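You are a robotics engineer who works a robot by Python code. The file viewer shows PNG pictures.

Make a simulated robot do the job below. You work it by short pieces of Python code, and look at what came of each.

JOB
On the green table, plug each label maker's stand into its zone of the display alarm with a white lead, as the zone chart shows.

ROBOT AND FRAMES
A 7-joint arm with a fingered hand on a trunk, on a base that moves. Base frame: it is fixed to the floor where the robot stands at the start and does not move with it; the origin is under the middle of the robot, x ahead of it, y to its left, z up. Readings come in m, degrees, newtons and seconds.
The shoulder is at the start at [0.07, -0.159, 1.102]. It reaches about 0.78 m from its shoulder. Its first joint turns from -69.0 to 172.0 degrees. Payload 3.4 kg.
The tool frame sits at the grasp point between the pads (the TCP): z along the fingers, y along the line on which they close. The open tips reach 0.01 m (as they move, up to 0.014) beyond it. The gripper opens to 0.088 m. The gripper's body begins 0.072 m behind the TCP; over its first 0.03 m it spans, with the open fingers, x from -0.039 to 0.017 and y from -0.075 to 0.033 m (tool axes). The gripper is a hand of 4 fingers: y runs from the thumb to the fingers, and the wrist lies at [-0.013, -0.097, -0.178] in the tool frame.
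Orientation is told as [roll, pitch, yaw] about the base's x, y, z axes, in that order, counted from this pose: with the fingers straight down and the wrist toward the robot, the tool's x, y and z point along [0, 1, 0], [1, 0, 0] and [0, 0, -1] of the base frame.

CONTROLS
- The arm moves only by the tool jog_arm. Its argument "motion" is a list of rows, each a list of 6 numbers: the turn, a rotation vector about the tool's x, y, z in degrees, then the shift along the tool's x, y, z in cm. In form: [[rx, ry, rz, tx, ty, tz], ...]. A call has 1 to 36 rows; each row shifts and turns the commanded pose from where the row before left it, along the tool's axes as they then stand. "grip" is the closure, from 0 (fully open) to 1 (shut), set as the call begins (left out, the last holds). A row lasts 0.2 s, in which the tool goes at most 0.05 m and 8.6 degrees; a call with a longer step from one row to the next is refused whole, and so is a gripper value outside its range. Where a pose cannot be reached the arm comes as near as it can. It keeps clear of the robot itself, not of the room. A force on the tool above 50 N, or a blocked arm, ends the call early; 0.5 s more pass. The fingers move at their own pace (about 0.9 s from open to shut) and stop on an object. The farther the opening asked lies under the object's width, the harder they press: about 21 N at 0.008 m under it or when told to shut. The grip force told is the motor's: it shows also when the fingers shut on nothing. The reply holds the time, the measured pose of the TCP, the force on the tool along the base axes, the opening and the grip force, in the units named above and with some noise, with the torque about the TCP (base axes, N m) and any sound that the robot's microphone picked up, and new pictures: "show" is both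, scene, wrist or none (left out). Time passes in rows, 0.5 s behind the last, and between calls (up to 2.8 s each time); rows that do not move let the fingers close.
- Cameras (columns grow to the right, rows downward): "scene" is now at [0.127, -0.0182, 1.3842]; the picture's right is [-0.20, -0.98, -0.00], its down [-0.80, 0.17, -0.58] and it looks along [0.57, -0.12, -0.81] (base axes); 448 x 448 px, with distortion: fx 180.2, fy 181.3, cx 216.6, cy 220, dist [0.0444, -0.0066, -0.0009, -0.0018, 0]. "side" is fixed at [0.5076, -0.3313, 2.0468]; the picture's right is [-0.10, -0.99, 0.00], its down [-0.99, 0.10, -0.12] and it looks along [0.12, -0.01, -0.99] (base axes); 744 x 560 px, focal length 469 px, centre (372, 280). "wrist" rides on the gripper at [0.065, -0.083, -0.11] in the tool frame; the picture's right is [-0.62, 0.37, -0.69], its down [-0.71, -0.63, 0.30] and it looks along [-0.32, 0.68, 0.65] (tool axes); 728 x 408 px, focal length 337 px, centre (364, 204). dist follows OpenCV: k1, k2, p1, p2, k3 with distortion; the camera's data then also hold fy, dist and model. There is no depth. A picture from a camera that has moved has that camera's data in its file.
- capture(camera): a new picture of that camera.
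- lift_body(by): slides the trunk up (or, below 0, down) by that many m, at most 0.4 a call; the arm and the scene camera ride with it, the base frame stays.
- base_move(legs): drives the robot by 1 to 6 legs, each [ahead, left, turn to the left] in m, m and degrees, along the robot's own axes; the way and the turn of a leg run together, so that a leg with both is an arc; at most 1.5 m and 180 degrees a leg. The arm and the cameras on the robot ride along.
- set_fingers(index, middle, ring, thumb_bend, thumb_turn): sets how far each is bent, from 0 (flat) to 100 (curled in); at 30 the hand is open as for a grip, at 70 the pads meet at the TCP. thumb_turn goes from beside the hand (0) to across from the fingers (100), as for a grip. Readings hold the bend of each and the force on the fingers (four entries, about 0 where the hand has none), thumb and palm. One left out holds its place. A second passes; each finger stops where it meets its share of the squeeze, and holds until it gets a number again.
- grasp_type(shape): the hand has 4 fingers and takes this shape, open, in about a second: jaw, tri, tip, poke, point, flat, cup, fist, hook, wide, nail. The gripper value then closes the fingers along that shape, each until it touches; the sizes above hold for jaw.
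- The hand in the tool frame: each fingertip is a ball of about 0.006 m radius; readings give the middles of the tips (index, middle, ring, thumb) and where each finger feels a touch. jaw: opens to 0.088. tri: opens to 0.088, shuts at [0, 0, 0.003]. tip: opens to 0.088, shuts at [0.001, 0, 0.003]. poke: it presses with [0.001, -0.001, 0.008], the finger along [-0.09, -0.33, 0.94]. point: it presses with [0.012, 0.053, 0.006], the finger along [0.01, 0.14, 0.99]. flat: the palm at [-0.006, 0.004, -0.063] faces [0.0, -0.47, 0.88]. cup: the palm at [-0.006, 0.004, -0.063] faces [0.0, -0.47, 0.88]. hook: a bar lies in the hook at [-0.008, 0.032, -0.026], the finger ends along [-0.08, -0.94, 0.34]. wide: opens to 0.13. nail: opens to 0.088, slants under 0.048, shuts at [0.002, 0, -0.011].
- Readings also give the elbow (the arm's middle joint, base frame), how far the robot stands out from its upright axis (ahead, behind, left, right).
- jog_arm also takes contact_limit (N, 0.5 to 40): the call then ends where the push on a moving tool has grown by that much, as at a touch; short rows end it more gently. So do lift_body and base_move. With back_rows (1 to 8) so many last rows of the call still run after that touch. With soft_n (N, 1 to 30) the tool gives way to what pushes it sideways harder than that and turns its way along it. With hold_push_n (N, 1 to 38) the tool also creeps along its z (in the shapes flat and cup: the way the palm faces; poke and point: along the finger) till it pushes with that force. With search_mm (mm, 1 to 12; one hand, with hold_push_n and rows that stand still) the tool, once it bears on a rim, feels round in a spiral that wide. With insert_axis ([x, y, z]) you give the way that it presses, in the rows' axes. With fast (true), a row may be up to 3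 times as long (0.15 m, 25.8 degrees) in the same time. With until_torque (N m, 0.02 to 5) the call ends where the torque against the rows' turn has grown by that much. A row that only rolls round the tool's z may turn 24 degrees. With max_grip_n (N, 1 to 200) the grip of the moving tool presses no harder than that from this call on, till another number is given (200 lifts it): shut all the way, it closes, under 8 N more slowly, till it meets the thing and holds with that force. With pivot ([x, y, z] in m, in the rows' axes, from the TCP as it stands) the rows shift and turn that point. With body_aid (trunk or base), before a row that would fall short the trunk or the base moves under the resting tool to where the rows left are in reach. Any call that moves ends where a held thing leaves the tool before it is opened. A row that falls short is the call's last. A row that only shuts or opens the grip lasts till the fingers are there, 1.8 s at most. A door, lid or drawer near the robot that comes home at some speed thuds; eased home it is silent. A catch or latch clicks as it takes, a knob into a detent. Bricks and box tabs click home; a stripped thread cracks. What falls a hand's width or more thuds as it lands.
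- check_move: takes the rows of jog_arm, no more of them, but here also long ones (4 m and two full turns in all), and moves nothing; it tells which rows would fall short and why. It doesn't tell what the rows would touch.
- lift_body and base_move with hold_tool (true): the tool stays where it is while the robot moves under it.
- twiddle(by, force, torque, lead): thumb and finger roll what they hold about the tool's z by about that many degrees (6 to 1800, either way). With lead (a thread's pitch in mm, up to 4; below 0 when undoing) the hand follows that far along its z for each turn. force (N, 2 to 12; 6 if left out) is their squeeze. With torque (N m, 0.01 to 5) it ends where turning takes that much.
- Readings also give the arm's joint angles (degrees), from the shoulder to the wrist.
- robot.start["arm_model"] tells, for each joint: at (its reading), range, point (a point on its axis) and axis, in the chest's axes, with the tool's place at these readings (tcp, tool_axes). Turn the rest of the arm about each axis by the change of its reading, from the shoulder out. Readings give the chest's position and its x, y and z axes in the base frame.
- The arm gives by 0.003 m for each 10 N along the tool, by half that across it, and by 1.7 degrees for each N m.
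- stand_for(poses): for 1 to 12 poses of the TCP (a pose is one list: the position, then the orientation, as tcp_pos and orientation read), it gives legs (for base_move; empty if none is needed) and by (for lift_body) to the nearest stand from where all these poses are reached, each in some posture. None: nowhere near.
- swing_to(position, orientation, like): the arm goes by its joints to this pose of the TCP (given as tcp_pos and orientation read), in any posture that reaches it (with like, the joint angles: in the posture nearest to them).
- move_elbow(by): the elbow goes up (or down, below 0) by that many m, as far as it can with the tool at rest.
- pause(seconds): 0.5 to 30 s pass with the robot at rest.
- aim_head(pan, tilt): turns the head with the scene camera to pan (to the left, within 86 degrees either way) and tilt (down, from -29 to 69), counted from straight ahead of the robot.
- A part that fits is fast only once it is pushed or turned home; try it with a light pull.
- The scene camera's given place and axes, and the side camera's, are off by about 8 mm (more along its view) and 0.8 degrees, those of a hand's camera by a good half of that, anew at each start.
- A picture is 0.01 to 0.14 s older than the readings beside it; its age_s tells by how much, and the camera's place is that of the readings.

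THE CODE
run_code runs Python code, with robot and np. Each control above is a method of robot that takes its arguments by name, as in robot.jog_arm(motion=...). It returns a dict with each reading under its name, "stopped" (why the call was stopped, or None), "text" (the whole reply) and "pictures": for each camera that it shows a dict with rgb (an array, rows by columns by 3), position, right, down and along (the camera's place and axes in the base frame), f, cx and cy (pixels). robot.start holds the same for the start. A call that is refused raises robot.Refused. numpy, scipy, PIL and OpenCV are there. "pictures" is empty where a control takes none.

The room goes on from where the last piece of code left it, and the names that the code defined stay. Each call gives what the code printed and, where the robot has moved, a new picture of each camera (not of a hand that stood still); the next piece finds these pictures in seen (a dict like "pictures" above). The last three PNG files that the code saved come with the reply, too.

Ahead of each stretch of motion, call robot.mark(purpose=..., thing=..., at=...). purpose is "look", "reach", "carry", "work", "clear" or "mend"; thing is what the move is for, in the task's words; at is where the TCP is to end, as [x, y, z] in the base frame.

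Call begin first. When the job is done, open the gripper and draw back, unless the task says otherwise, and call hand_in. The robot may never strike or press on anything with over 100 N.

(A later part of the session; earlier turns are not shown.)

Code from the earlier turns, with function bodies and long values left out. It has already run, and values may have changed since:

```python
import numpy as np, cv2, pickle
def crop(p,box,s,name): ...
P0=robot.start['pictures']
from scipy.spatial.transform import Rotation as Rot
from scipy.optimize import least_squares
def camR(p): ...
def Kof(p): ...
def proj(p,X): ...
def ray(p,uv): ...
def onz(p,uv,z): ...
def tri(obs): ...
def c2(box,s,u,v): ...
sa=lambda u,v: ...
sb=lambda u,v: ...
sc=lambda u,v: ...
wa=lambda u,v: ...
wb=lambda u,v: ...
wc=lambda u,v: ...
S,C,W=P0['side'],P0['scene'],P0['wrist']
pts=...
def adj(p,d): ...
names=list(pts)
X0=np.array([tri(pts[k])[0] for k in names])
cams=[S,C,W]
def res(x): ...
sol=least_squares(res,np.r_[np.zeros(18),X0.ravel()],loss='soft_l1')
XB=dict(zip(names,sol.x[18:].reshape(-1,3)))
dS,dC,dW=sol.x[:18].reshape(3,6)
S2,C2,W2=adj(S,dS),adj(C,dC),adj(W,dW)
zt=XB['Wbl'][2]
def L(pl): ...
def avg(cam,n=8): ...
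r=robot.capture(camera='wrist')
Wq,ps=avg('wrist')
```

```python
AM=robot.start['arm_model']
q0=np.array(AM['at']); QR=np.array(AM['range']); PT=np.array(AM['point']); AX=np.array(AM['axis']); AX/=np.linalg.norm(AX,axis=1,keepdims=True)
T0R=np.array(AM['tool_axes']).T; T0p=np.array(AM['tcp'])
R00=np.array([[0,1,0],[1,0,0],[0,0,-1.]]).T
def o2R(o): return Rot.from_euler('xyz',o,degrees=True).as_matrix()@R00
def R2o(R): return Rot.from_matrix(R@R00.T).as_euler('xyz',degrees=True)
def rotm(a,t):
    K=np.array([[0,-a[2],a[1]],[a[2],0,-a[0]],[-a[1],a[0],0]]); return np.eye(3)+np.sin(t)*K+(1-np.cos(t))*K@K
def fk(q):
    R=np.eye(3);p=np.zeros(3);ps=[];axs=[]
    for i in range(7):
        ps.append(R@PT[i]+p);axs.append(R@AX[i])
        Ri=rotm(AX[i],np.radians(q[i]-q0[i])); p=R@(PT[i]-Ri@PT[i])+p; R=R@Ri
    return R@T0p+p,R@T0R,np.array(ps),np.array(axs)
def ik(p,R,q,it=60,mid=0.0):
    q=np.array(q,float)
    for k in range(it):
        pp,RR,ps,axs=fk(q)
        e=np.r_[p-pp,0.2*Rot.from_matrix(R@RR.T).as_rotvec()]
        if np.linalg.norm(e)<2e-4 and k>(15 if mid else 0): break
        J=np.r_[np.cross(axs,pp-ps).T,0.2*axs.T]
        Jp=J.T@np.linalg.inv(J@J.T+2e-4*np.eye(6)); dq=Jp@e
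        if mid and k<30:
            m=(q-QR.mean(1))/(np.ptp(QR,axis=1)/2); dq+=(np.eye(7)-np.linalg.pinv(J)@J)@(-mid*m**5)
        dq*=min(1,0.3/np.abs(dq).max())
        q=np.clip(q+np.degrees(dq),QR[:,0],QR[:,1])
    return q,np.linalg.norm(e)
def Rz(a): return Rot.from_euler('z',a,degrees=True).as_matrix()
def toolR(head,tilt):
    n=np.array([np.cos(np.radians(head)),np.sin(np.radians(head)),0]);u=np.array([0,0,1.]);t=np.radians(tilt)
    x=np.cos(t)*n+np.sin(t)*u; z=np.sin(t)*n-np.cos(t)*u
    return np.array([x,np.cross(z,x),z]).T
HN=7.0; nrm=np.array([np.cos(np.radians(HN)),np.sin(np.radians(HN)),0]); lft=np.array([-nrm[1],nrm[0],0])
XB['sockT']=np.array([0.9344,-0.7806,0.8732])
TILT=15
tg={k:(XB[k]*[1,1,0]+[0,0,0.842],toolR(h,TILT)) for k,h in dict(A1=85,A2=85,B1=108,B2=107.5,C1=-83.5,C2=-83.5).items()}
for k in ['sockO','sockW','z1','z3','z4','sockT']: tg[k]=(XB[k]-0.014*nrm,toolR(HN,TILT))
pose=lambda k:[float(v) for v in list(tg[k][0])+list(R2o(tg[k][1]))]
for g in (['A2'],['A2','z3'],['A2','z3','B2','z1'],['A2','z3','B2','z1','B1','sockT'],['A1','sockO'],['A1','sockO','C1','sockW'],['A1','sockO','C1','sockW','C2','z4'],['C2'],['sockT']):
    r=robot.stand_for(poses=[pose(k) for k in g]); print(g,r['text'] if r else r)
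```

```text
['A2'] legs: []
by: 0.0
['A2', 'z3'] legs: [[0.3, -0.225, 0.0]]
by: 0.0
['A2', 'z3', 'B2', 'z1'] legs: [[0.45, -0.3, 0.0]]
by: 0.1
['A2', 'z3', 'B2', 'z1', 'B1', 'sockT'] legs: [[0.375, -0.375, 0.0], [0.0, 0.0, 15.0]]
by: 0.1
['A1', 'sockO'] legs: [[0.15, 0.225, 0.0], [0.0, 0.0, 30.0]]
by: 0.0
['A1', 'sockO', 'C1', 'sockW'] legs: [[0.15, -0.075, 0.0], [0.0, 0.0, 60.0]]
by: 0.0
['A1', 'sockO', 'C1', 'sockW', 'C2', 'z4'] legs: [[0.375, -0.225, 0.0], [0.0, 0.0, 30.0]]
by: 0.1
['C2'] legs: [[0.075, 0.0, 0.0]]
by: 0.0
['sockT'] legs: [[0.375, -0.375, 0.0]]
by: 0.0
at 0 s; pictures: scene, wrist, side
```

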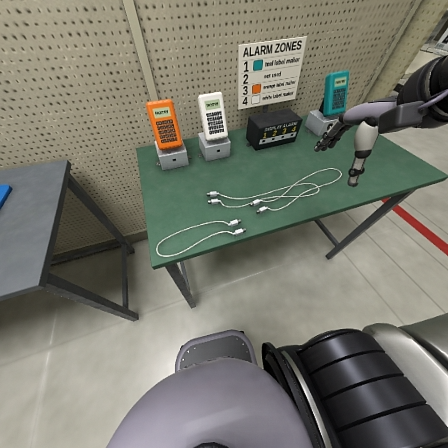

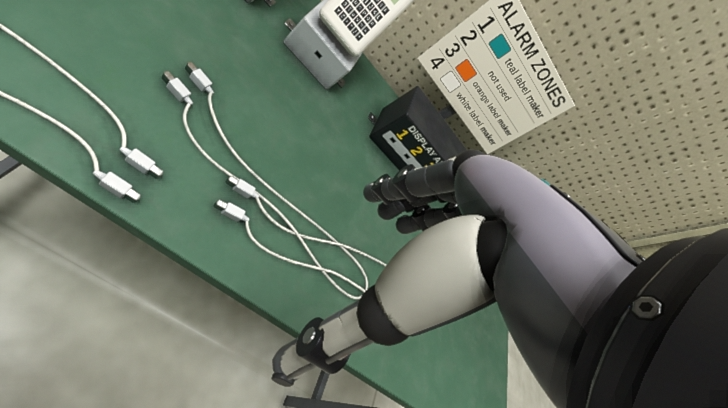

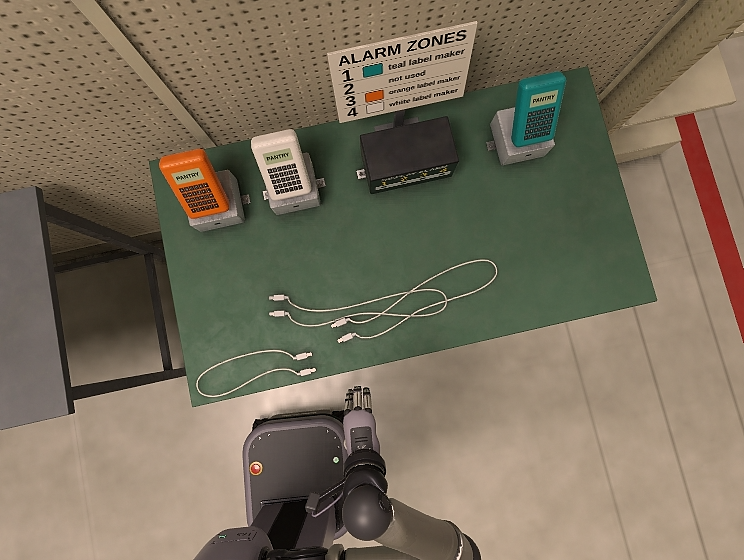

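```python
ORG=np.array([0.3786,0.1391,0])
def ds(d,s,z=0): return ORG+d*nrm+s*lft+[0,0,z]
def tods(X): X=np.array(X)-ORG; return np.array([X@nrm,X@lft,X[...,2]]).T
def evalq(q,cp,Rc):
    pp,RR,ps,axs=fk(q)
    m=np.minimum(q-QR[:,0],QR[:,1]-q)
    E=ps[3];Wr=ps[5];cam=pp+RR@[0.065,-0.083,-0.11]
    line=[E+(Wr-E)*t for t in np.linspace(0,1,6)]+[cam,(pp+Wr)/2]
    cl=min(np.hypot(p[0],p[1])-0.12-0.055 for p in line)
    return m,cl,(cp+Rc@E)
def best(k,cp,Rc,seeds):
    p=Rc.T@(tg[k][0]-cp);R=Rc.T@tg[k][1]; out=[]
    for s in seeds:
        q,e=ik(p,R,s,60,0.3)
        if e<1e-3:
            m,cl,E=evalq(q,cp,Rc); out.append((m.min(),cl,q,E))
    return max(out,key=lambda o:o[0]) if out else None
def show_stand(d,s,h,z,ks):
    cp=ds(d,s,z);Rc=Rz(HN+h); print('stand',d,s,h,z,cp); q=q0
    for k in ks:
        b=best(k,cp,Rc,[q,q0,[120,50,70,90,60,60,-60]])
        if b is None: print('  ',k,'none'); continue
        q=b[2]; print('  ',k,'marg %.0f cl %.2f'%b[:2],q.round(0),tods(b[3]).round(2))
for st in [(-0.2,-0.62,30,1.15),(-0.2,-0.58,20,1.17),(-0.2,-0.65,45,1.15),(-0.19,-0.55,10,1.17)]:
    show_stand(*st,['A2','z3','B2','z1','B1','sockT'])
for st in [(-0.19,-0.26,30,1.17),(-0.2,-0.3,45,1.17),(-0.2,-0.2,45,1.17),(-0.19,-0.22,30,1.2)]:
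    show_stand(*st,['A1','sockO','C1','sockW','C2','z4'])
```

```text
stand -0.2 -0.62 30 1.15 [ 0.2556 -0.5007  1.15  ]
   A2 marg 20 cl 0.19 [ 92.  -3.  62.  84.  57.  79. -35.] [ 0.16 -0.55  1.15]
   z3 marg 31 cl 0.27 [109.  49.  40.  86.  77.  84. -18.] [ 0.21 -0.8   1.19]
   B2 marg 9 cl 0.06 [106.   9.  45. 135.  38.  78. -14.] [ 0.19 -0.61  1.21]
   z1 marg 32 cl 0.25 [106.  28.  37.  73.  92.  83. -16.] [ 0.21 -0.69  1.2 ]
   B1 marg 13 cl 0.10 [111.  11.  40. 131.  38.  68. -17.] [ 0.19 -0.62  1.23]
   sockT marg 39 cl 0.27 [111.  91.  49.  81.  52.  76. -52.] [ 0.1  -0.95  1.14]
stand -0.2 -0.58 20 1.17 [ 0.2508 -0.461   1.17  ]
   A2 marg 16 cl 0.17 [ 86.  -7.  64.  85.  50.  80. -37.] [ 0.15 -0.55  1.14]
   z3 marg 34 cl 0.26 [101.  40.  46.  79.  75.  81. -22.] [ 0.19 -0.78  1.2 ]
   B2 marg 10 cl 0.04 [100.   8.  45. 134.  30.  79. -19.] [ 0.19 -0.63  1.2 ]
   z1 marg 32 cl 0.24 [ 99.  21.  44.  67.  87.  83. -20.] [ 0.2  -0.69  1.19]
   B1 marg 14 cl 0.08 [105.   9.  42. 130.  30.  69. -21.] [ 0.19 -0.63  1.22]
   sockT marg 55 cl 0.28 [115.  66.  23.  71.  70.  58. -48.] [ 0.12 -0.9   1.2 ]
stand -0.2 -0.65 45 1.15 [ 0.2593 -0.5304  1.15  ]
   A2 marg 32 cl 0.22 [ 97.   9.  55.  89.  62.  77. -28.] [ 0.17 -0.53  1.17]
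   z3 marg 28 cl 0.28 [121.  68.  28.  93.  73.  87. -15.] [ 0.22 -0.81  1.19]
   B2 marg 6 cl 0.08 [110.  17.  39. 138.  41.  79.  -6.] [ 0.19 -0.57  1.22]
   z1 marg 35 cl 0.26 [115.  43.  26.  81.  94.  80. -11.] [ 0.23 -0.69  1.22]
   B1 marg 10 cl 0.12 [116.  18.  31. 134.  39.  68.  -8.] [ 0.19 -0.58  1.25]
   sockT marg 33 cl 0.25 [107. 114.  61.  87.  44.  81. -56.] [ 0.09 -0.96  1.11]
stand -0.19 -0.55 10 1.17 [ 0.257 -0.43   1.17 ]
   A2 marg 10 cl 0.15 [ 82. -13.  67.  86.  45.  82. -41.] [ 0.15 -0.56  1.12]
   z3 marg 35 cl 0.25 [ 99.  31.  49.  76.  74.  80. -25.] [ 0.18 -0.77  1.19]
   B2 marg 9 cl 0.02 [ 97.   5.  47. 135.  26.  79. -25.] [ 0.18 -0.65  1.18]
   z1 marg 31 cl 0.23 [ 96.  13.  50.  63.  83.  84. -23.] [ 0.19 -0.68  1.18]
   B1 marg 14 cl 0.07 [102.   7.  45. 130.  28.  69. -27.] [ 0.18 -0.66  1.21]
   sockT marg 61 cl 0.27 [109.  50.  22.  64.  81.  51. -51.] [ 0.12 -0.87  1.21]
stand -0.19 -0.26 30 1.17 [ 0.2217 -0.1421  1.17  ]
   A1 marg 1 cl 0.13 [154. 118. -11. 143.   6.  78. -79.] [ 0.04 -0.59  1.04]
   sockO marg 25 cl 0.23 [ 94.  18.  50.  58.  89.  90. -16.] [ 0.22 -0.28  1.17]
   C1 marg 14 cl 0.13 [ 97.  60.  45. 130. 109.  68.  91.] [ 0.2  -0.48  1.17]
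   sockW marg 36 cl 0.27 [111.  50.  33.  89.  77.  79. -16.] [ 0.21 -0.45  1.22]
   C2 marg 7 cl 0.09 [100.  56.  39. 137. 106.  61.  98.] [ 0.21 -0.47  1.18]
   z4 marg 55 cl 0.27 [109.  91.  41.  57.  63.  54. -70.] [ 0.1  -0.59  1.15]
stand -0.2 -0.3 45 1.17 [ 0.2167 -0.183   1.17  ]
   A1 none
   sockO marg 25 cl 0.26 [ 97.  34.  47.  62.  89.  90. -14.] [ 0.23 -0.29  1.18]
   C1 marg 12 cl 0.14 [100.  75.  42. 132. 107.  68.  94.] [ 0.21 -0.48  1.17]
   sockW marg 31 cl 0.28 [120.  68.  26.  93.  72.  84. -15.] [ 0.22 -0.46  1.21]
   C2 marg 6 cl 0.10 [104.  70.  34. 138. 104.  59. 101.] [ 0.22 -0.46  1.17]
   z4 marg 37 cl 0.25 [ 91. 110.  61.  61.  59.  56. -68.] [ 0.1  -0.6   1.16]
stand -0.2 -0.2 45 1.17 [ 0.2045 -0.0838  1.17  ]
   A1 none
   sockO marg 28 cl 0.27 [106.  52.  40.  82.  82.  87. -11.] [ 0.24 -0.28  1.2 ]
   C1 marg 6 cl 0.15 [ 96. 107.  44. 138.  93.  85.  81.] [ 0.11 -0.5   1.14]
   sockW marg 26 cl 0.27 [ 98.  93.  58.  96.  54.  89. -29.] [ 0.17 -0.45  1.16]
   C2 none
   z4 none
stand -0.19 -0.22 30 1.2 [ 0.2168 -0.1024  1.2   ]
   A1 marg 5 cl 0.14 [135. 113.   0. 139.   2.  65. -73.] [ 0.03 -0.57  1.1 ]
   sockO marg 29 cl 0.24 [ 93.  25.  50.  64.  84.  86. -14.] [ 0.23 -0.27  1.19]
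   C1 marg 15 cl 0.13 [ 93.  67.  43. 129. 101.  69.  86.] [ 0.18 -0.47  1.19]
   sockW marg 39 cl 0.27 [108.  56.  33.  88.  71.  76. -17.] [ 0.21 -0.43  1.23]
   C2 marg 8 cl 0.09 [ 94.  65.  36. 136.  97.  62.  94.] [ 0.19 -0.46  1.19]
   z4 marg 34 cl 0.28 [ 86.  79.  35.  36.  97.  37. -81.] [ 0.14 -0.52  1.17]
at 0 s; pictures: none, as the robot has not moved
```

```python
LOG=[]; VIEWS={}
def st(r,keys=('clock','tcp_pos','orientation','contact_force','torque','width','grasp_force','joint angles','robot x, y, heading','chest position')):
    global last
    last=r; LOG.append({k:v for k,v in r.items() if k!='pictures'})
    print('stopped:',r.get('stopped'),'|',' '.join(f"{k}={np.round(r[k],4).tolist()}" for k in keys if k in r))
    known=set(robot.start.keys())
    ex={k:v for k,v in r.items() if k not in known}
    if ex: print('   extra',ex)
    return r
def leg_to(xy,h):
    x,y,h0=last['robot x, y, heading']; th=np.radians(h-h0)
    d=Rz(-h0)[:2,:2]@(np.array(xy[:2])-[x,y])
    if abs(th)>1e-4:
        V=np.array([[np.sin(th),-(1-np.cos(th))],[1-np.cos(th),np.sin(th)]])/th; d=np.linalg.solve(V,d)
    return [float(d[0]),float(d[1]),float(h-h0)]
last=robot.start
robot.mark(purpose='reach',thing='plug of the longest white lead',at=[0.593,-0.100,0.842])
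st(robot.lift_body(by=0.065))
lg=leg_to(ds(-0.215,-0.65),37); print(lg)
r=st(robot.base_move(legs=[lg])); print(r['text'])
```

```text
stopped: None | clock=1.4 tcp_pos=[0.3582, -0.2847, 1.2304] orientation=[0.2, 0.0, 0.0] contact_force=[-0.6, 0.1, 0.3] torque=[0.0, 0.02, -0.01] width=0.0877 grasp_force=0.2 joint angles=[162.6, 85.1, 68.2, 119.5, 99.4, 100.4, -145.3] robot x, y, heading=[-0.0015, -0.0023, -0.0] chest position=[-0.0003, -0.0011, 1.1657]
[0.06619596343261647, -0.5908140226872584, 37.0]
stopped: None | clock=5.1 tcp_pos=[0.7034, -0.5266, 1.2299] orientation=[0.3, 0.0, 37.5] contact_force=[0.3, -0.2, 0.4] torque=[-0.02, -0.03, 0.01] width=0.0877 grasp_force=0.0 joint angles=[162.6, 84.9, 68.2, 119.3, 99.4, 100.4, -145.3] robot x, y, heading=[0.2439, -0.52, 37.9] chest position=[0.2464, -0.5226, 1.1651]
clock: 5.1
tcp_pos: [0.7034, -0.5266, 1.2299]
orientation: [0.3, 0.0, 37.5]
contact_force: [0.3, -0.2, 0.4]
torque: [-0.02, -0.03, 0.01]
width: 0.0877
grasp_force: 0.0
shape: jaw
bend: [30.0, 30.0, 30.0, 30.0, 97.0]
finger forces: [0.0, 0.0, 0.0, 0.0, 0.0, 0.1]
fingertips: [[0.0057, 0.0487, 0.0018], [-0.0089, 0.0492, 0.0032], [-0.0233, 0.0494, 0.0001], [0.0002, -0.0501, 0.0005]]
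joint angles: [162.6, 84.9, 68.2, 119.3, 99.4, 100.4, -145.3]
elbow: [0.5882, -0.8054, 1.2128]
trunk travel left (down, up): [-0.788, 0.052]
robot x, y, heading: [0.2439, -0.52, 37.9]
stands out: [0.423, 0.228, 0.234, 0.502]
chest position: [0.2464, -0.5226, 1.1651]
chest axes: [[0.7919, 0.6107, 0.0], [-0.6107, 0.7919, 0.0021], [0.0013, -0.0017, 1.0]]
head pan, tilt: [-11.6, 54.5]
at 5 s; pictures: scene, wrist, side
```

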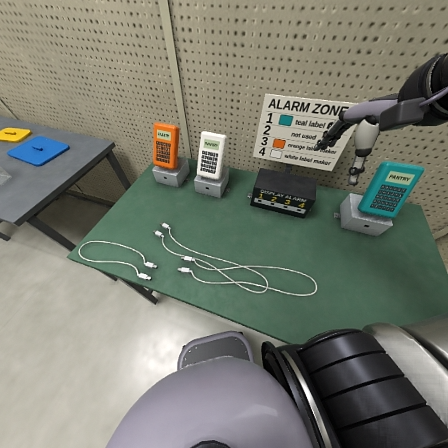

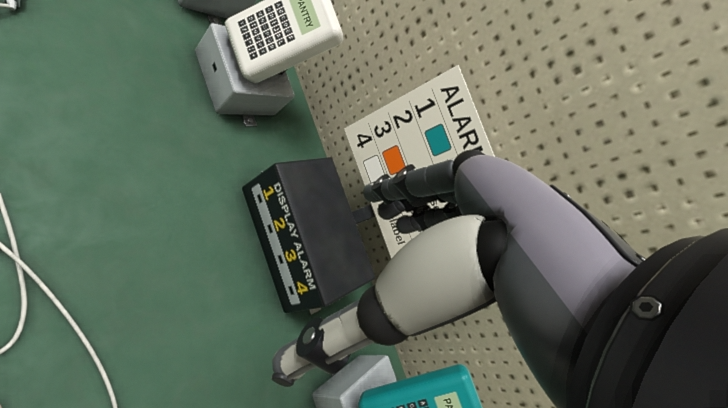

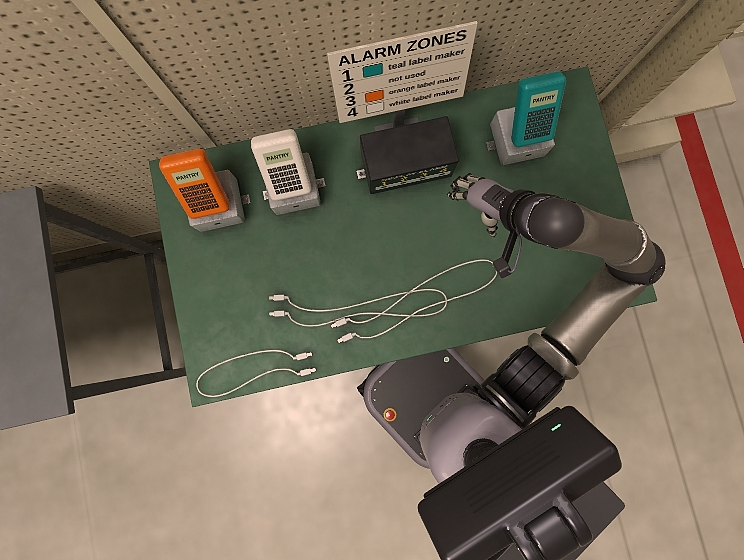

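```python
VIEWS['s0']=S;VIEWS['c0']=C;VIEWS['w0']=W
VIEWS['c1']=seen['scene'];VIEWS['w1']=seen['wrist']
crop(VIEWS['w1'],(220,140,390,320),7,'a.png')
crop(VIEWS['w1'],(170,0,330,140),8,'b.png')
crop(VIEWS['c1'],(135,140,405,300),5.5,'c.png')
```

```text
at 5 s; pictures: a.png, b.png, c.png
```

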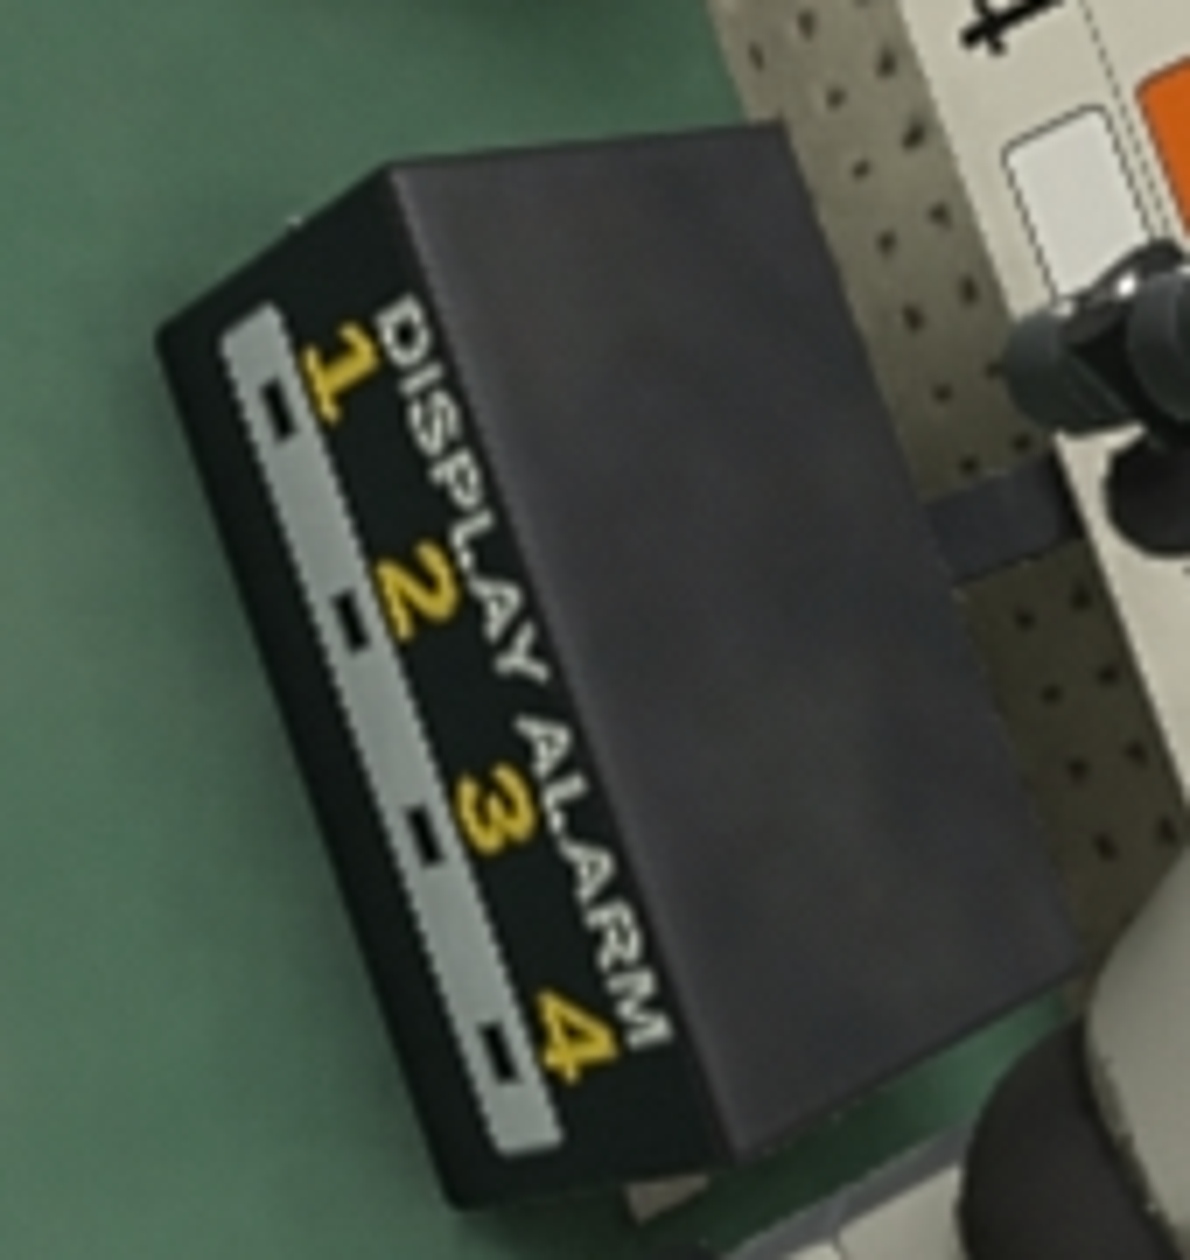

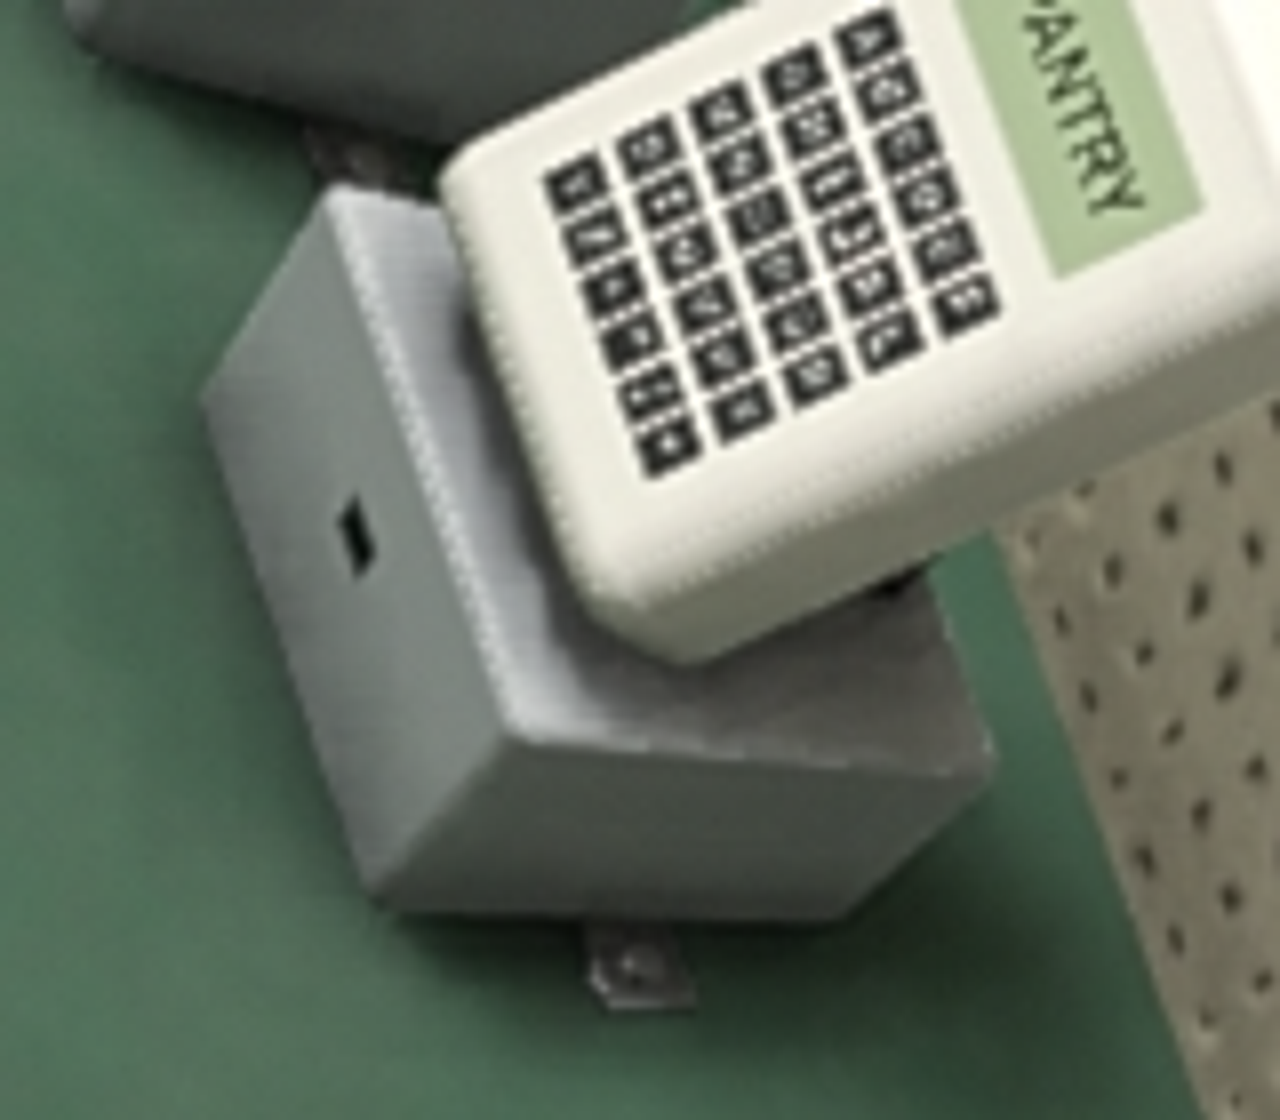

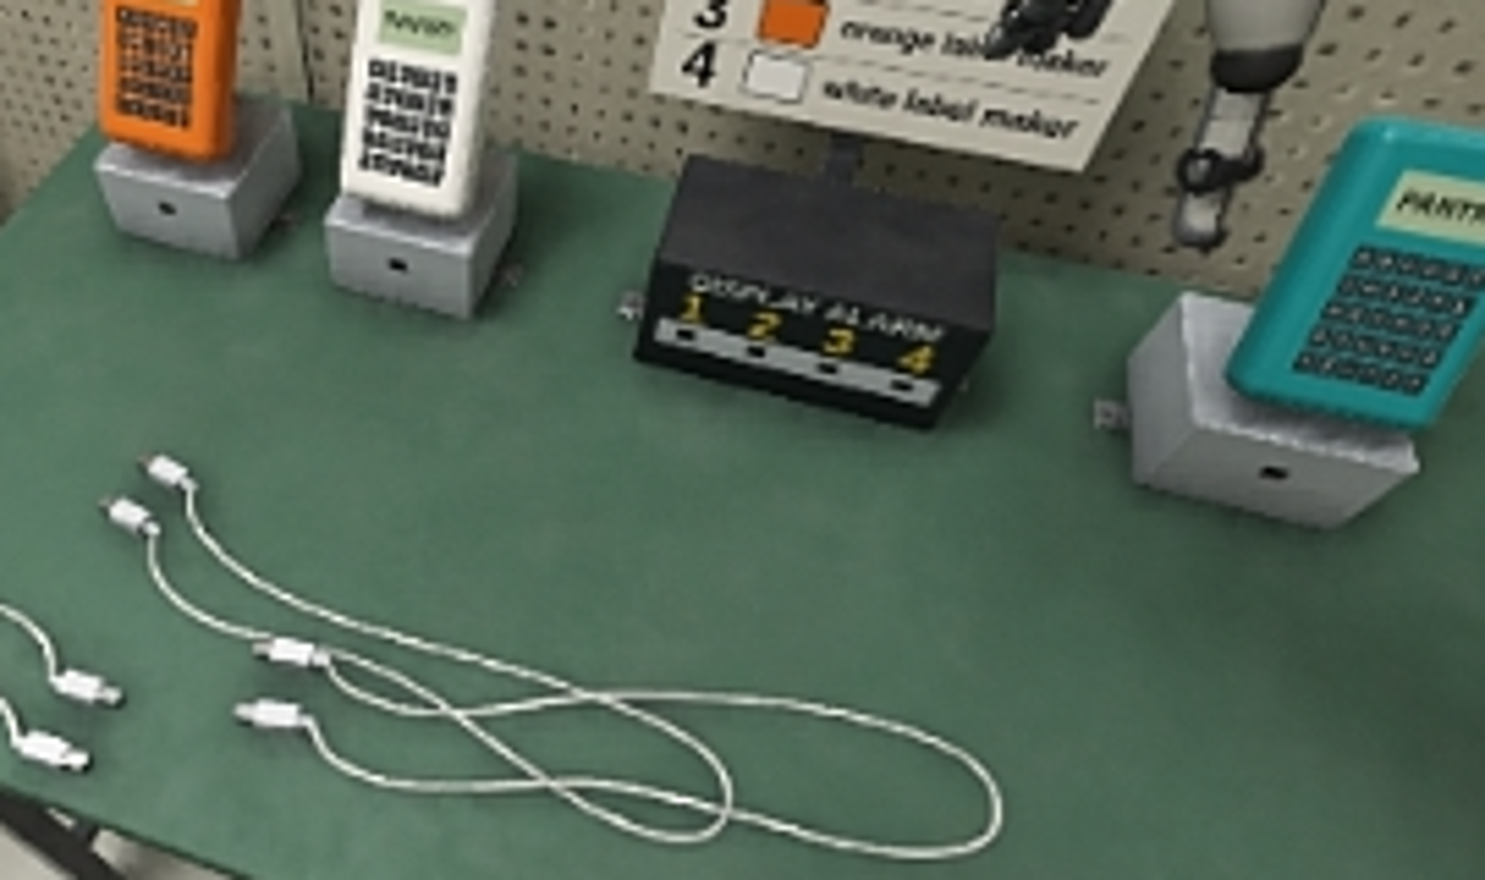

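```python
OBS={}
nm={id(S):'s0',id(C):'c0',id(W):'w0'}
for k,o in pts.items():
    for p,uv in o: OBS.setdefault(k,{})[nm[id(p)]]=np.array(uv)
def add(view,box,s,d):
    for k,(u,v) in d.items(): OBS.setdefault(k,{})[view]=c2(box,s,u,v)
add('w1',(220,140),7,dict(z1=(278,410),z2=(350,622),z3=(424,836),z4=(497,1053),Abl=(155,338),Atl=(392,168),Atr=(737,1165),Atbl=(783,122),Abr=(452,1210),Atbr=(1083,968)))
add('w1',(170,0),8,dict(sockW=(356,537),Wbl=(201,400),Wbr=(372,903),keyWf=(669,444),keyWa=(577,184),keyWF=(967,308)))
add('w0',(260,0),6,dict(keyWf=(594,219),keyWa=(469,65),keyWF=(752,63)))
add('c1',(135,140),5.5,dict(sockO=(167,208),sockW=(398,265),z1=(686,333),z2=(756,351),z3=(828,368),z4=(903,385),sockT=(1274,472),Abl=(635,357),Abr=(931,429),Atl=(657,261),Atr=(994,330),Atbl=(690,157),Atbr=(1001,211),x1=(451,712),x2=(590,696),x3=(551,784),chartBL=(651,92),A1=(168,466),A2=(130,511),B1=(293,649),B2=(276,711),C1=(83,682),C2=(45,746)))
add('s0',(140,10),3,dict(sockT=(1164,436),Atbr=(923,320)))
OBS['chartBL']['w1']=np.array([344.5,127.5])
def mount(p,d):
    q=dict(p); R0=camR(p); R=R0@Rot.from_rotvec(d[3:6]).as_matrix()
    q['position']=p['position']+R0@d[:3]; q['right'],q['down'],q['along']=R.T; return q
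def pj(p,X):
    c=(np.atleast_2d(X)-p['position'])@np.array([p['right'],p['down'],p['along']]).T
    x,y=c[:,0]/c[:,2],c[:,1]/c[:,2]
    if 'dist' in p:
        k1,k2,p1,p2,k3=p['dist'];r2=x*x+y*y;f=1+k1*r2+k2*r2*r2+k3*r2**3
        x,y=x*f+2*p1*x*y+p2*(r2+2*x*x),y*f+p1*(r2+2*y*y)+2*p2*x*y
    return np.c_[p['f']*x+p['cx'],p.get('fy',p['f'])*y+p['cy']]
MNT={'s':np.zeros(6),'c':np.zeros(6),'w':np.zeros(6)}; VC={}
SAMEZ=[['A1','A2','B1','B2','C1','C2'],['tabFL','tabBL','tabFR','Wbl','Wbr','Abl','Abr'],['z1','z2','z3','z4'],['sockO','sockW','sockT'],['Atl','Atr','Atbl','Atbr']]
EXTRA=[]
SIG={}
def cam(v): return mount(mount(VIEWS[v],MNT[v[0]]),VC.get(v,np.zeros(6)))
def BA(verbose=True,sp=0.0005,sr=0.001):
    global XB
    ks=[k for k in OBS if len(OBS[k])>1]; vs=sorted({v for k in ks for v in OBS[k]})
    X0=np.array([tri([(cam(v),uv) for v,uv in OBS[k].items()])[0] for k in ks])
    idx={v:([j for j,k in enumerate(ks) if v in OBS[k]],np.array([OBS[k][v] for k in ks if v in OBS[k]]),np.array([SIG.get(k,0.45) for k in ks if v in OBS[k]])) for v in vs}
    nv=len(vs)
    def res(x):
        M=dict(zip('scw',x[:18].reshape(3,6)));D=x[18:18+6*nv].reshape(-1,6);X=x[18+6*nv:].reshape(-1,3);r=[]
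        for i,v in enumerate(vs):
            c=mount(mount(VIEWS[v],M[v[0]]),D[i]); r.append(((pj(c,X[idx[v][0]])-idx[v][1])/idx[v][2][:,None]).ravel())
        for c,(a,b) in zip('scw',[(0.006,0.009),(0.006,0.009),(0.0035,0.005)]): r+=[M[c][:3]/a,M[c][3:]/b]
        r+=[(D[:,:3]/sp).ravel(),(D[:,3:]/sr).ravel()]
        for g in SAMEZ:
            z=X[[ks.index(k) for k in g if k in ks],2]; r.append((z-z.mean())/0.0007)
        Xd=dict(zip(ks,X))
        for f in EXTRA: r.append(np.atleast_1d(f(Xd,M)))
        return np.concatenate(r)
    sol=least_squares(res,np.r_[np.ravel([MNT[c] for c in 'scw']),np.ravel([VC.get(v,np.zeros(6)) for v in vs]),X0.ravel()],loss='soft_l1',x_scale='jac',max_nfev=40)
    x=sol.x; MNT.update(dict(zip('scw',x[:18].reshape(3,6)))); VC.update(dict(zip(vs,x[18:18+6*nv].reshape(-1,6))))
    XB.update(dict(zip(ks,x[18+6*nv:].reshape(-1,3))))
    cov=np.linalg.inv(sol.jac.T@sol.jac); sd=np.sqrt(np.diag(cov))
    print('rms',np.sqrt(np.mean(sol.fun**2)),'\nmount',MNT,'\nsd w',sd[12:18])
    for j,k in enumerate(ks):
        e={v:float(np.round(np.linalg.norm(pj(cam(v),XB[k])[0]-uv),1)) for v,uv in OBS[k].items()}
        if verbose is True or k in verbose or max(e.values())>1.6: print(k,XB[k],(1000*sd[18+6*nv+3*j:][:3]).round(1),e)
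BA()
```

```text
rms 0.7329227728500967 
mount {'s': array([ 0.0019,  0.0007,  0.0036, -0.0022, -0.0022, -0.0007]), 'c': array([ 0.0037,  0.0042,  0.0076,  0.0035, -0.0056,  0.0026]), 'w': array([ 0.0014,  0.0001, -0.0125, -0.0092,  0.0029, -0.01  ])} 
sd w [0.0031 0.003  0.0043 0.0045 0.0033 0.0044]
A1 [ 0.6233 -0.1049  0.8622] [2.3 1.9 5.1] {'s0': 0.2, 'c0': 0.2, 'w0': 0.1, 'c1': 0.5}
A2 [ 0.5834 -0.1024  0.8622] [2.4 2.  5.1] {'s0': 0.3, 'c0': 0.2, 'w0': 0.1, 'c1': 0.1}
B1 [ 0.546  -0.2544  0.862 ] [2.9 2.4 5. ] {'s0': 0.3, 'c0': 0.4, 'w0': 0.3, 'c1': 0.0}
B2 [ 0.5075 -0.267   0.8622] [3.  2.5 5. ] {'s0': 0.1, 'c0': 0.2, 'w0': 0.1, 'c1': 0.3}
C1 [ 0.4718 -0.1494  0.8619] [2.8 2.3 5.1] {'s0': 0.1, 'c0': 0.4, 'w0': 0.2, 'c1': 0.5}
C2 [ 0.4321 -0.1559  0.8621] [2.9 2.4 5. ] {'s0': 0.1, 'c0': 0.3, 'w0': 0.1, 'c1': 0.1}
sockO [0.8203 0.0275 0.8923] [1.8 1.8 5.5] {'s0': 0.0, 'c0': 0.1, 'c1': 0.1}
sockW [ 0.8448 -0.1719  0.8922] [2.1 2.  5.4] {'s0': 0.1, 'c0': 0.2, 'w0': 0.1, 'w1': 0.1, 'c1': 0.1}
z1 [ 0.8727 -0.3964  0.8928] [2.8 2.8 5.4] {'s0': 0.1, 'c0': 0.2, 'w0': 0.2, 'w1': 0.2, 'c1': 0.2}
z2 [ 0.8786 -0.4467  0.8927] [3.  3.1 5.4] {'s0': 0.5, 'c0': 0.1, 'w0': 0.3, 'w1': 0.0, 'c1': 0.1}
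z3 [ 0.8848 -0.497   0.8928] [3.2 3.3 5.4] {'s0': 1.0, 'c0': 0.1, 'w1': 0.2, 'c1': 0.1}
z4 [ 0.891  -0.547   0.8928] [3.4 3.6 5.4] {'s0': 1.6, 'c0': 0.1, 'w1': 0.3, 'c1': 0.1}
tabFL [0.3727 0.1315 0.8494] [3.2 3.  5.6] {'s0': 0.4, 'c0': 0.8}
tabBL [1.0175 0.2107 0.8494] [2.5 2.6 5.6] {'s0': 0.2, 'c0': 0.9}
Wbl [ 0.8398 -0.1139  0.8499] [1.9 2.  5.6] {'s0': 0.3, 'c0': 0.2, 'w0': 0.4, 'w1': 0.1}
Wbr [ 0.8542 -0.2295  0.8497] [2.3 2.3 5.6] {'s0': 0.7, 'c0': 0.1, 'w0': 0.8, 'w1': 0.1}
Abl [ 0.8715 -0.3642  0.8496] [2.8 2.8 5.6] {'s0': 0.4, 'c0': 0.5, 'w0': 0.1, 'w1': 0.4, 'c1': 0.4}
Atl [ 0.8722 -0.3633  0.9552] [2.7 2.7 5.3] {'s0': 1.5, 'c0': 1.6, 'w0': 0.4, 'w1': 0.4, 'c1': 0.7}
Atr [ 0.8988 -0.5795  0.9555] [3.6 3.7 5.3] {'s0': 0.3, 'c0': 0.3, 'w1': 0.2, 'c1': 0.4}
Atbl [ 0.9871 -0.3488  0.9553] [2.8 2.8 5.3] {'s0': 0.1, 'c0': 0.1, 'w0': 0.4, 'w1': 0.3, 'c1': 0.7}
x1 [ 0.5551 -0.361   0.8574] [3.4 2.9 5.5] {'s0': 0.8, 'c0': 0.4, 'w0': 0.3, 'c1': 0.4}
x2 [ 0.6056 -0.4349  0.8511] [3.5 3.4 5.6] {'s0': 1.2, 'c0': 1.0, 'w0': 0.4, 'c1': 1.3}
x3 [ 0.5445 -0.4304  0.8513] [3.5 3.2 5.2] {'s0': 0.5, 'c0': 0.6, 'w0': 0.6, 'c1': 0.4}
chartBL [ 1.0131 -0.3031  0.9787] [2.8 2.7 5.5] {'s0': 0.1, 'c0': 0.1, 'w0': 0.3, 'c1': 0.5, 'w1': 0.8}
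tabFR [ 0.5195 -1.0585  0.8492] [6.1 7.4 5.6] {'s0': 0.3, 'c0': 1.1}
Abr [ 0.8981 -0.5798  0.8496] [3.8 3.9 5.6] {'w1': 0.1, 'c1': 0.5}
Atbr [ 1.0128 -0.5653  0.9556] [3.9 3.8 5.3] {'w1': 0.1, 'c1': 0.8, 's0': 0.4}
keyWf [ 0.8676 -0.1955  0.97  ] [2.2 2.1 5.2] {'w1': 0.0, 'w0': 0.0}
keyWa [ 0.8608 -0.142   0.9695] [2.1 2.  5.2] {'w1': 0.2, 'w0': 0.2}
keyWF [ 0.9012 -0.1916  1.0223] [2.2 2.2 5.1] {'w1': 0.1, 'w0': 0.1}
sockT [ 0.9185 -0.7705  0.8924] [4.7 5.1 5.5] {'c1': 0.6, 's0': 0.4}
at 5 s; pictures: none, as the robot has not moved
```

```python
from scipy.spatial.transform import Slerp
from scipy.interpolate import CubicSpline, PchipInterpolator
def cur():
    return np.array(last['tcp_pos'],float),o2R(last['orientation'])
def rows_from(P,Rs):
    rows=[]
    for i in range(len(P)-1):
        rows.append([float(v) for v in np.r_[np.degrees(Rot.from_matrix(Rs[i].T@Rs[i+1]).as_rotvec()),100*Rs[i].T@(P[i+1]-P[i])]])
    return rows
def path(wps,step=0.035,ang=7.0,start=None,nmin=2):
    p,R=start or cur(); P=[p]+[np.array(w[0],float) for w in wps]; Rs=[R]+[w[1] for w in wps]
    c=[max(np.linalg.norm(P[i+1]-P[i])/step,np.degrees(Rot.from_matrix(Rs[i].T@Rs[i+1]).magnitude())/ang,0.02) for i in range(len(wps))]
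    t=np.r_[0,np.cumsum(c)]; f=PchipInterpolator(t,np.array(P)); sl=Slerp(t,Rot.from_matrix(Rs))
    n=max(nmin,int(np.ceil(t[-1]))+(2 if t[-1]>3 else 0))
    while True:
        w=np.ones(n)
        if n>4: w[0]=w[-1]=0.4; w[1]=w[-2]=0.8
        tt=np.clip(np.r_[0,np.cumsum(w)]/w.sum()*t[-1],0,t[-1])
        rows=rows_from(f(tt),sl(tt).as_matrix()); a=np.array(rows)
        if np.linalg.norm(a[:,:3],axis=1).max()<8.4 and np.linalg.norm(a[:,3:],axis=1).max()<4.8: return rows
        n+=1
def go(wps,step=0.035,ang=7.0,start=None,nmin=2,check=True,**kw):
    rows=path(wps,step,ang,start,nmin)
    if check:
        c=robot.check_move(motion=rows[:36]); 
        if 'short' in c['text'] or check==2: print('CHECK',c['text'])
    for i in range(0,len(rows),36):
        r=st(robot.jog_arm(motion=rows[i:i+36],**kw))
        if r['stopped']: break
    p,R=cur(); print('   rows',len(rows),'err mm',(1000*(p-wps[-1][0])).round(1),'deg',np.degrees(Rot.from_matrix(R@wps[-1][1].T).as_rotvec()).round(2))
    return r
def hv(h): return np.array([np.cos(np.radians(h)),np.sin(np.radians(h)),0])
UP=np.array([0,0,1.])
ZT=0.85
hov=np.r_[XB['A2'][:2],ZT+0.11]-0.035*hv(85)
wp=[(hov,toolR(85,TILT))]
rows=path(wp); print(len(rows)); c=robot.check_move(motion=rows); print(c)
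```

```text
16
{'stopped': None, 'text': 'every row is in reach\nfingertips at the last pose, as now bent (base frame): [[0.629, -0.136, 0.959], [0.628, -0.15, 0.955], [0.627, -0.164, 0.954], [0.529, -0.133, 0.959]]', 'every row is in reach': '', 'fingertips at the last pose, as now bent (base frame)': [[0.629, -0.136, 0.959], [0.628, -0.15, 0.955], [0.627, -0.164, 0.954], [0.529, -0.133, 0.959]], 'pictures': {}}
at 5 s; pictures: scene, wrist, side
```

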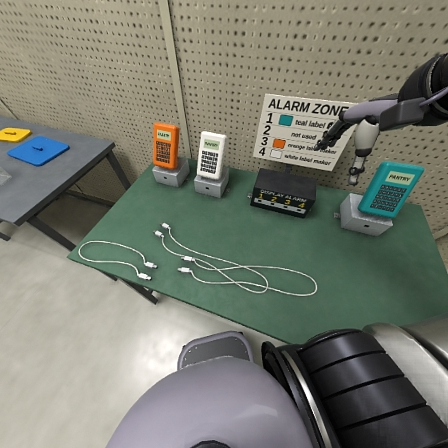

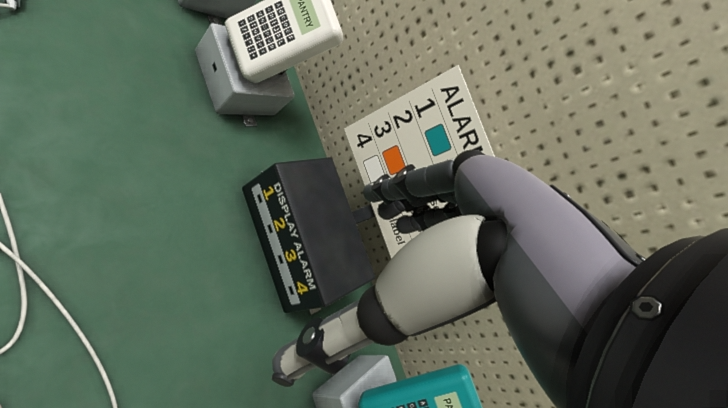

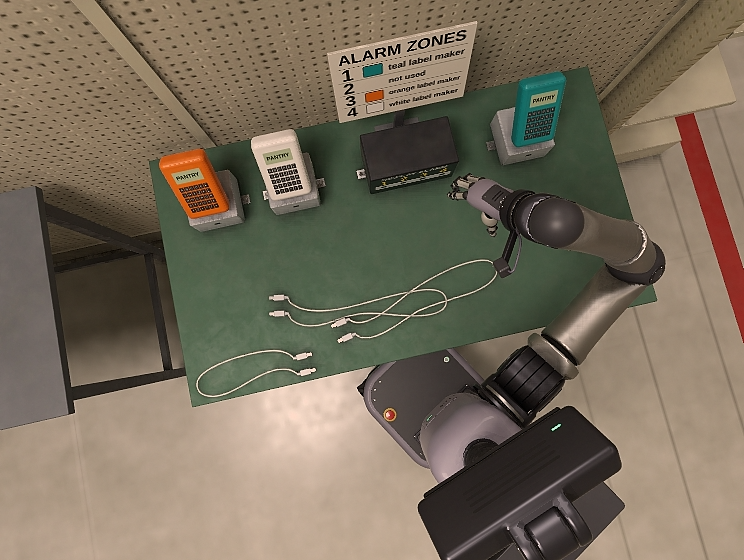

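```python
robot.mark(purpose='reach',thing='plug of the longest white lead',at=[0.583,-0.102,0.862])
r=st(robot.grasp_type(shape='tri')); print(r['fingertips'],r['bend'])
r=go(wp,grip=0.66); print(r['fingertips'],r['bend'])
```

```text
stopped: None | clock=6.0 tcp_pos=[0.7029, -0.5262, 1.2301] orientation=[0.2, 0.0, 37.5] contact_force=[-0.4, 0.5, -0.9] torque=[0.0, -0.03, 0.0] width=0.0862 grasp_force=0.0 joint angles=[162.6, 84.9, 68.2, 119.3, 99.4, 100.4, -145.3] robot x, y, heading=[0.244, -0.52, 37.9] chest position=[0.2461, -0.5223, 1.1651]
[[0.0071, 0.049, 0.0018], [-0.0067, 0.0498, 0.0027], [-0.0208, -0.0047, -0.041], [0.0002, -0.0501, 0.0005]] [31.0, 30.0, 92.0, 30.0, 97.0]
stopped: None | clock=10.1 tcp_pos=[0.5799, -0.1391, 0.9602] orientation=[14.9, -0.3, -4.7] contact_force=[0.0, -1.0, 0.0] torque=[0.03, 0.03, -0.01] width=0.0295 grasp_force=0.1 joint angles=[111.0, 1.4, 62.8, 96.5, 72.3, 80.2, -35.1] robot x, y, heading=[0.244, -0.52, 37.9] chest position=[0.2461, -0.5212, 1.1653]
   extra {"joints allow a turn about the tool's z of": [270.0, -260.0]}
   rows 16 err mm [-0.4 -1.8  0.2] deg [-0.13 -0.29  0.3 ]
[[0.0067, 0.021, 0.0023], [-0.0066, 0.0213, 0.0032], [-0.0213, -0.0057, -0.0463], [0.0005, -0.0222, 0.0031]] [56.0, 57.0, 95.0, 57.0, 100.0]
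at 10 s; pictures: scene, wrist, side
```

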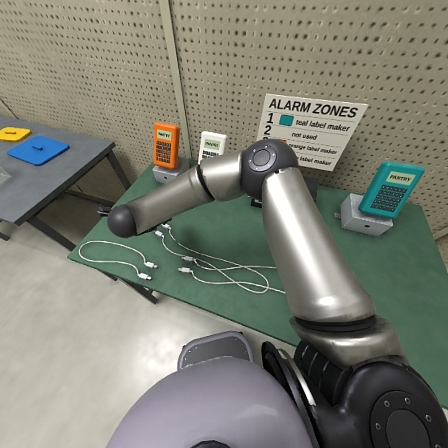

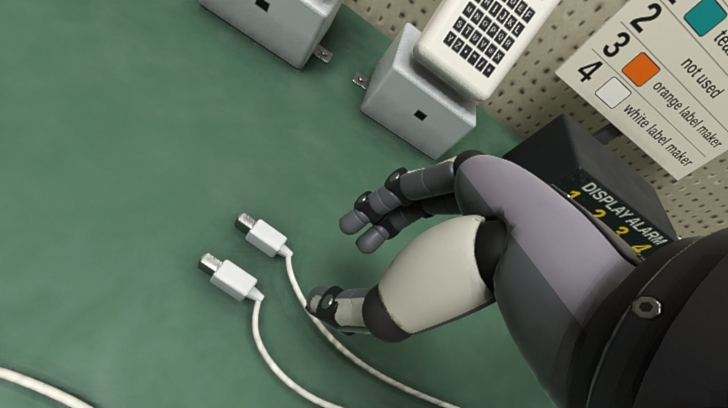

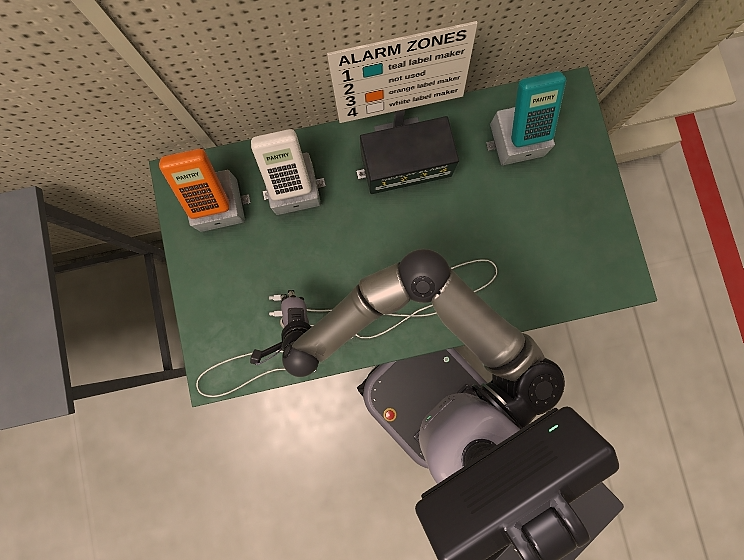

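```python
VIEWS['w2']=seen['wrist']
def camtool(p,r=None):
    r=r or last; R=o2R(r['orientation']); return R.T@(p['position']-r['tcp_pos']),R.T@camR(p)
print(camtool(VIEWS['w2'])); print(camtool(VIEWS['w0'],robot.start)); print(camtool(VIEWS['w1'],LOG[1]))
crop(VIEWS['w2'],(190,200,310,310),11,'a.png')
crop(VIEWS['w2'],(230,0,630,170),3.5,'b.png')
crop(VIEWS['w2'],(290,180,410,330),8,'c.png')
for k in ['A1','A2','sockO','sockW','keyWf','keyWa','keyWF','Wbl','Wbr','chartBL','Atbl']: print(k,pj(cam('w2'),XB[k]))
```

```text
(array([ 0.0651, -0.0826, -0.1106]), array([[-0.6195, -0.7153, -0.3234],
       [ 0.37  , -0.6294,  0.6833],
       [-0.6923,  0.3037,  0.6546]]))
(array([ 0.0643, -0.0831, -0.1098]), array([[-0.6189, -0.7148, -0.3255],
       [ 0.3678, -0.63  ,  0.684 ],
       [-0.694 ,  0.3036,  0.6528]]))
(array([ 0.0637, -0.0826, -0.1118]), array([[-0.6185, -0.7161, -0.3237],
       [ 0.3693, -0.6284,  0.6846],
       [-0.6936,  0.3039,  0.6531]]))
A1 [[268.0355 235.412 ]]
A2 [[235.452  277.0961]]
sockO [[262.0337   5.2906]]
sockW [[419.0083 116.4461]]
keyWf [[486.4821  71.652 ]]
keyWa [[447.821   40.8639]]
keyWF [[525.7686  17.0329]]
Wbl [[359.7168 111.7821]]
Wbr [[433.3599 161.0476]]
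chartBL [[553.3382  73.4769]]
Atbl [[561.293  114.0148]]
at 10 s; pictures: a.png, b.png, c.png
```

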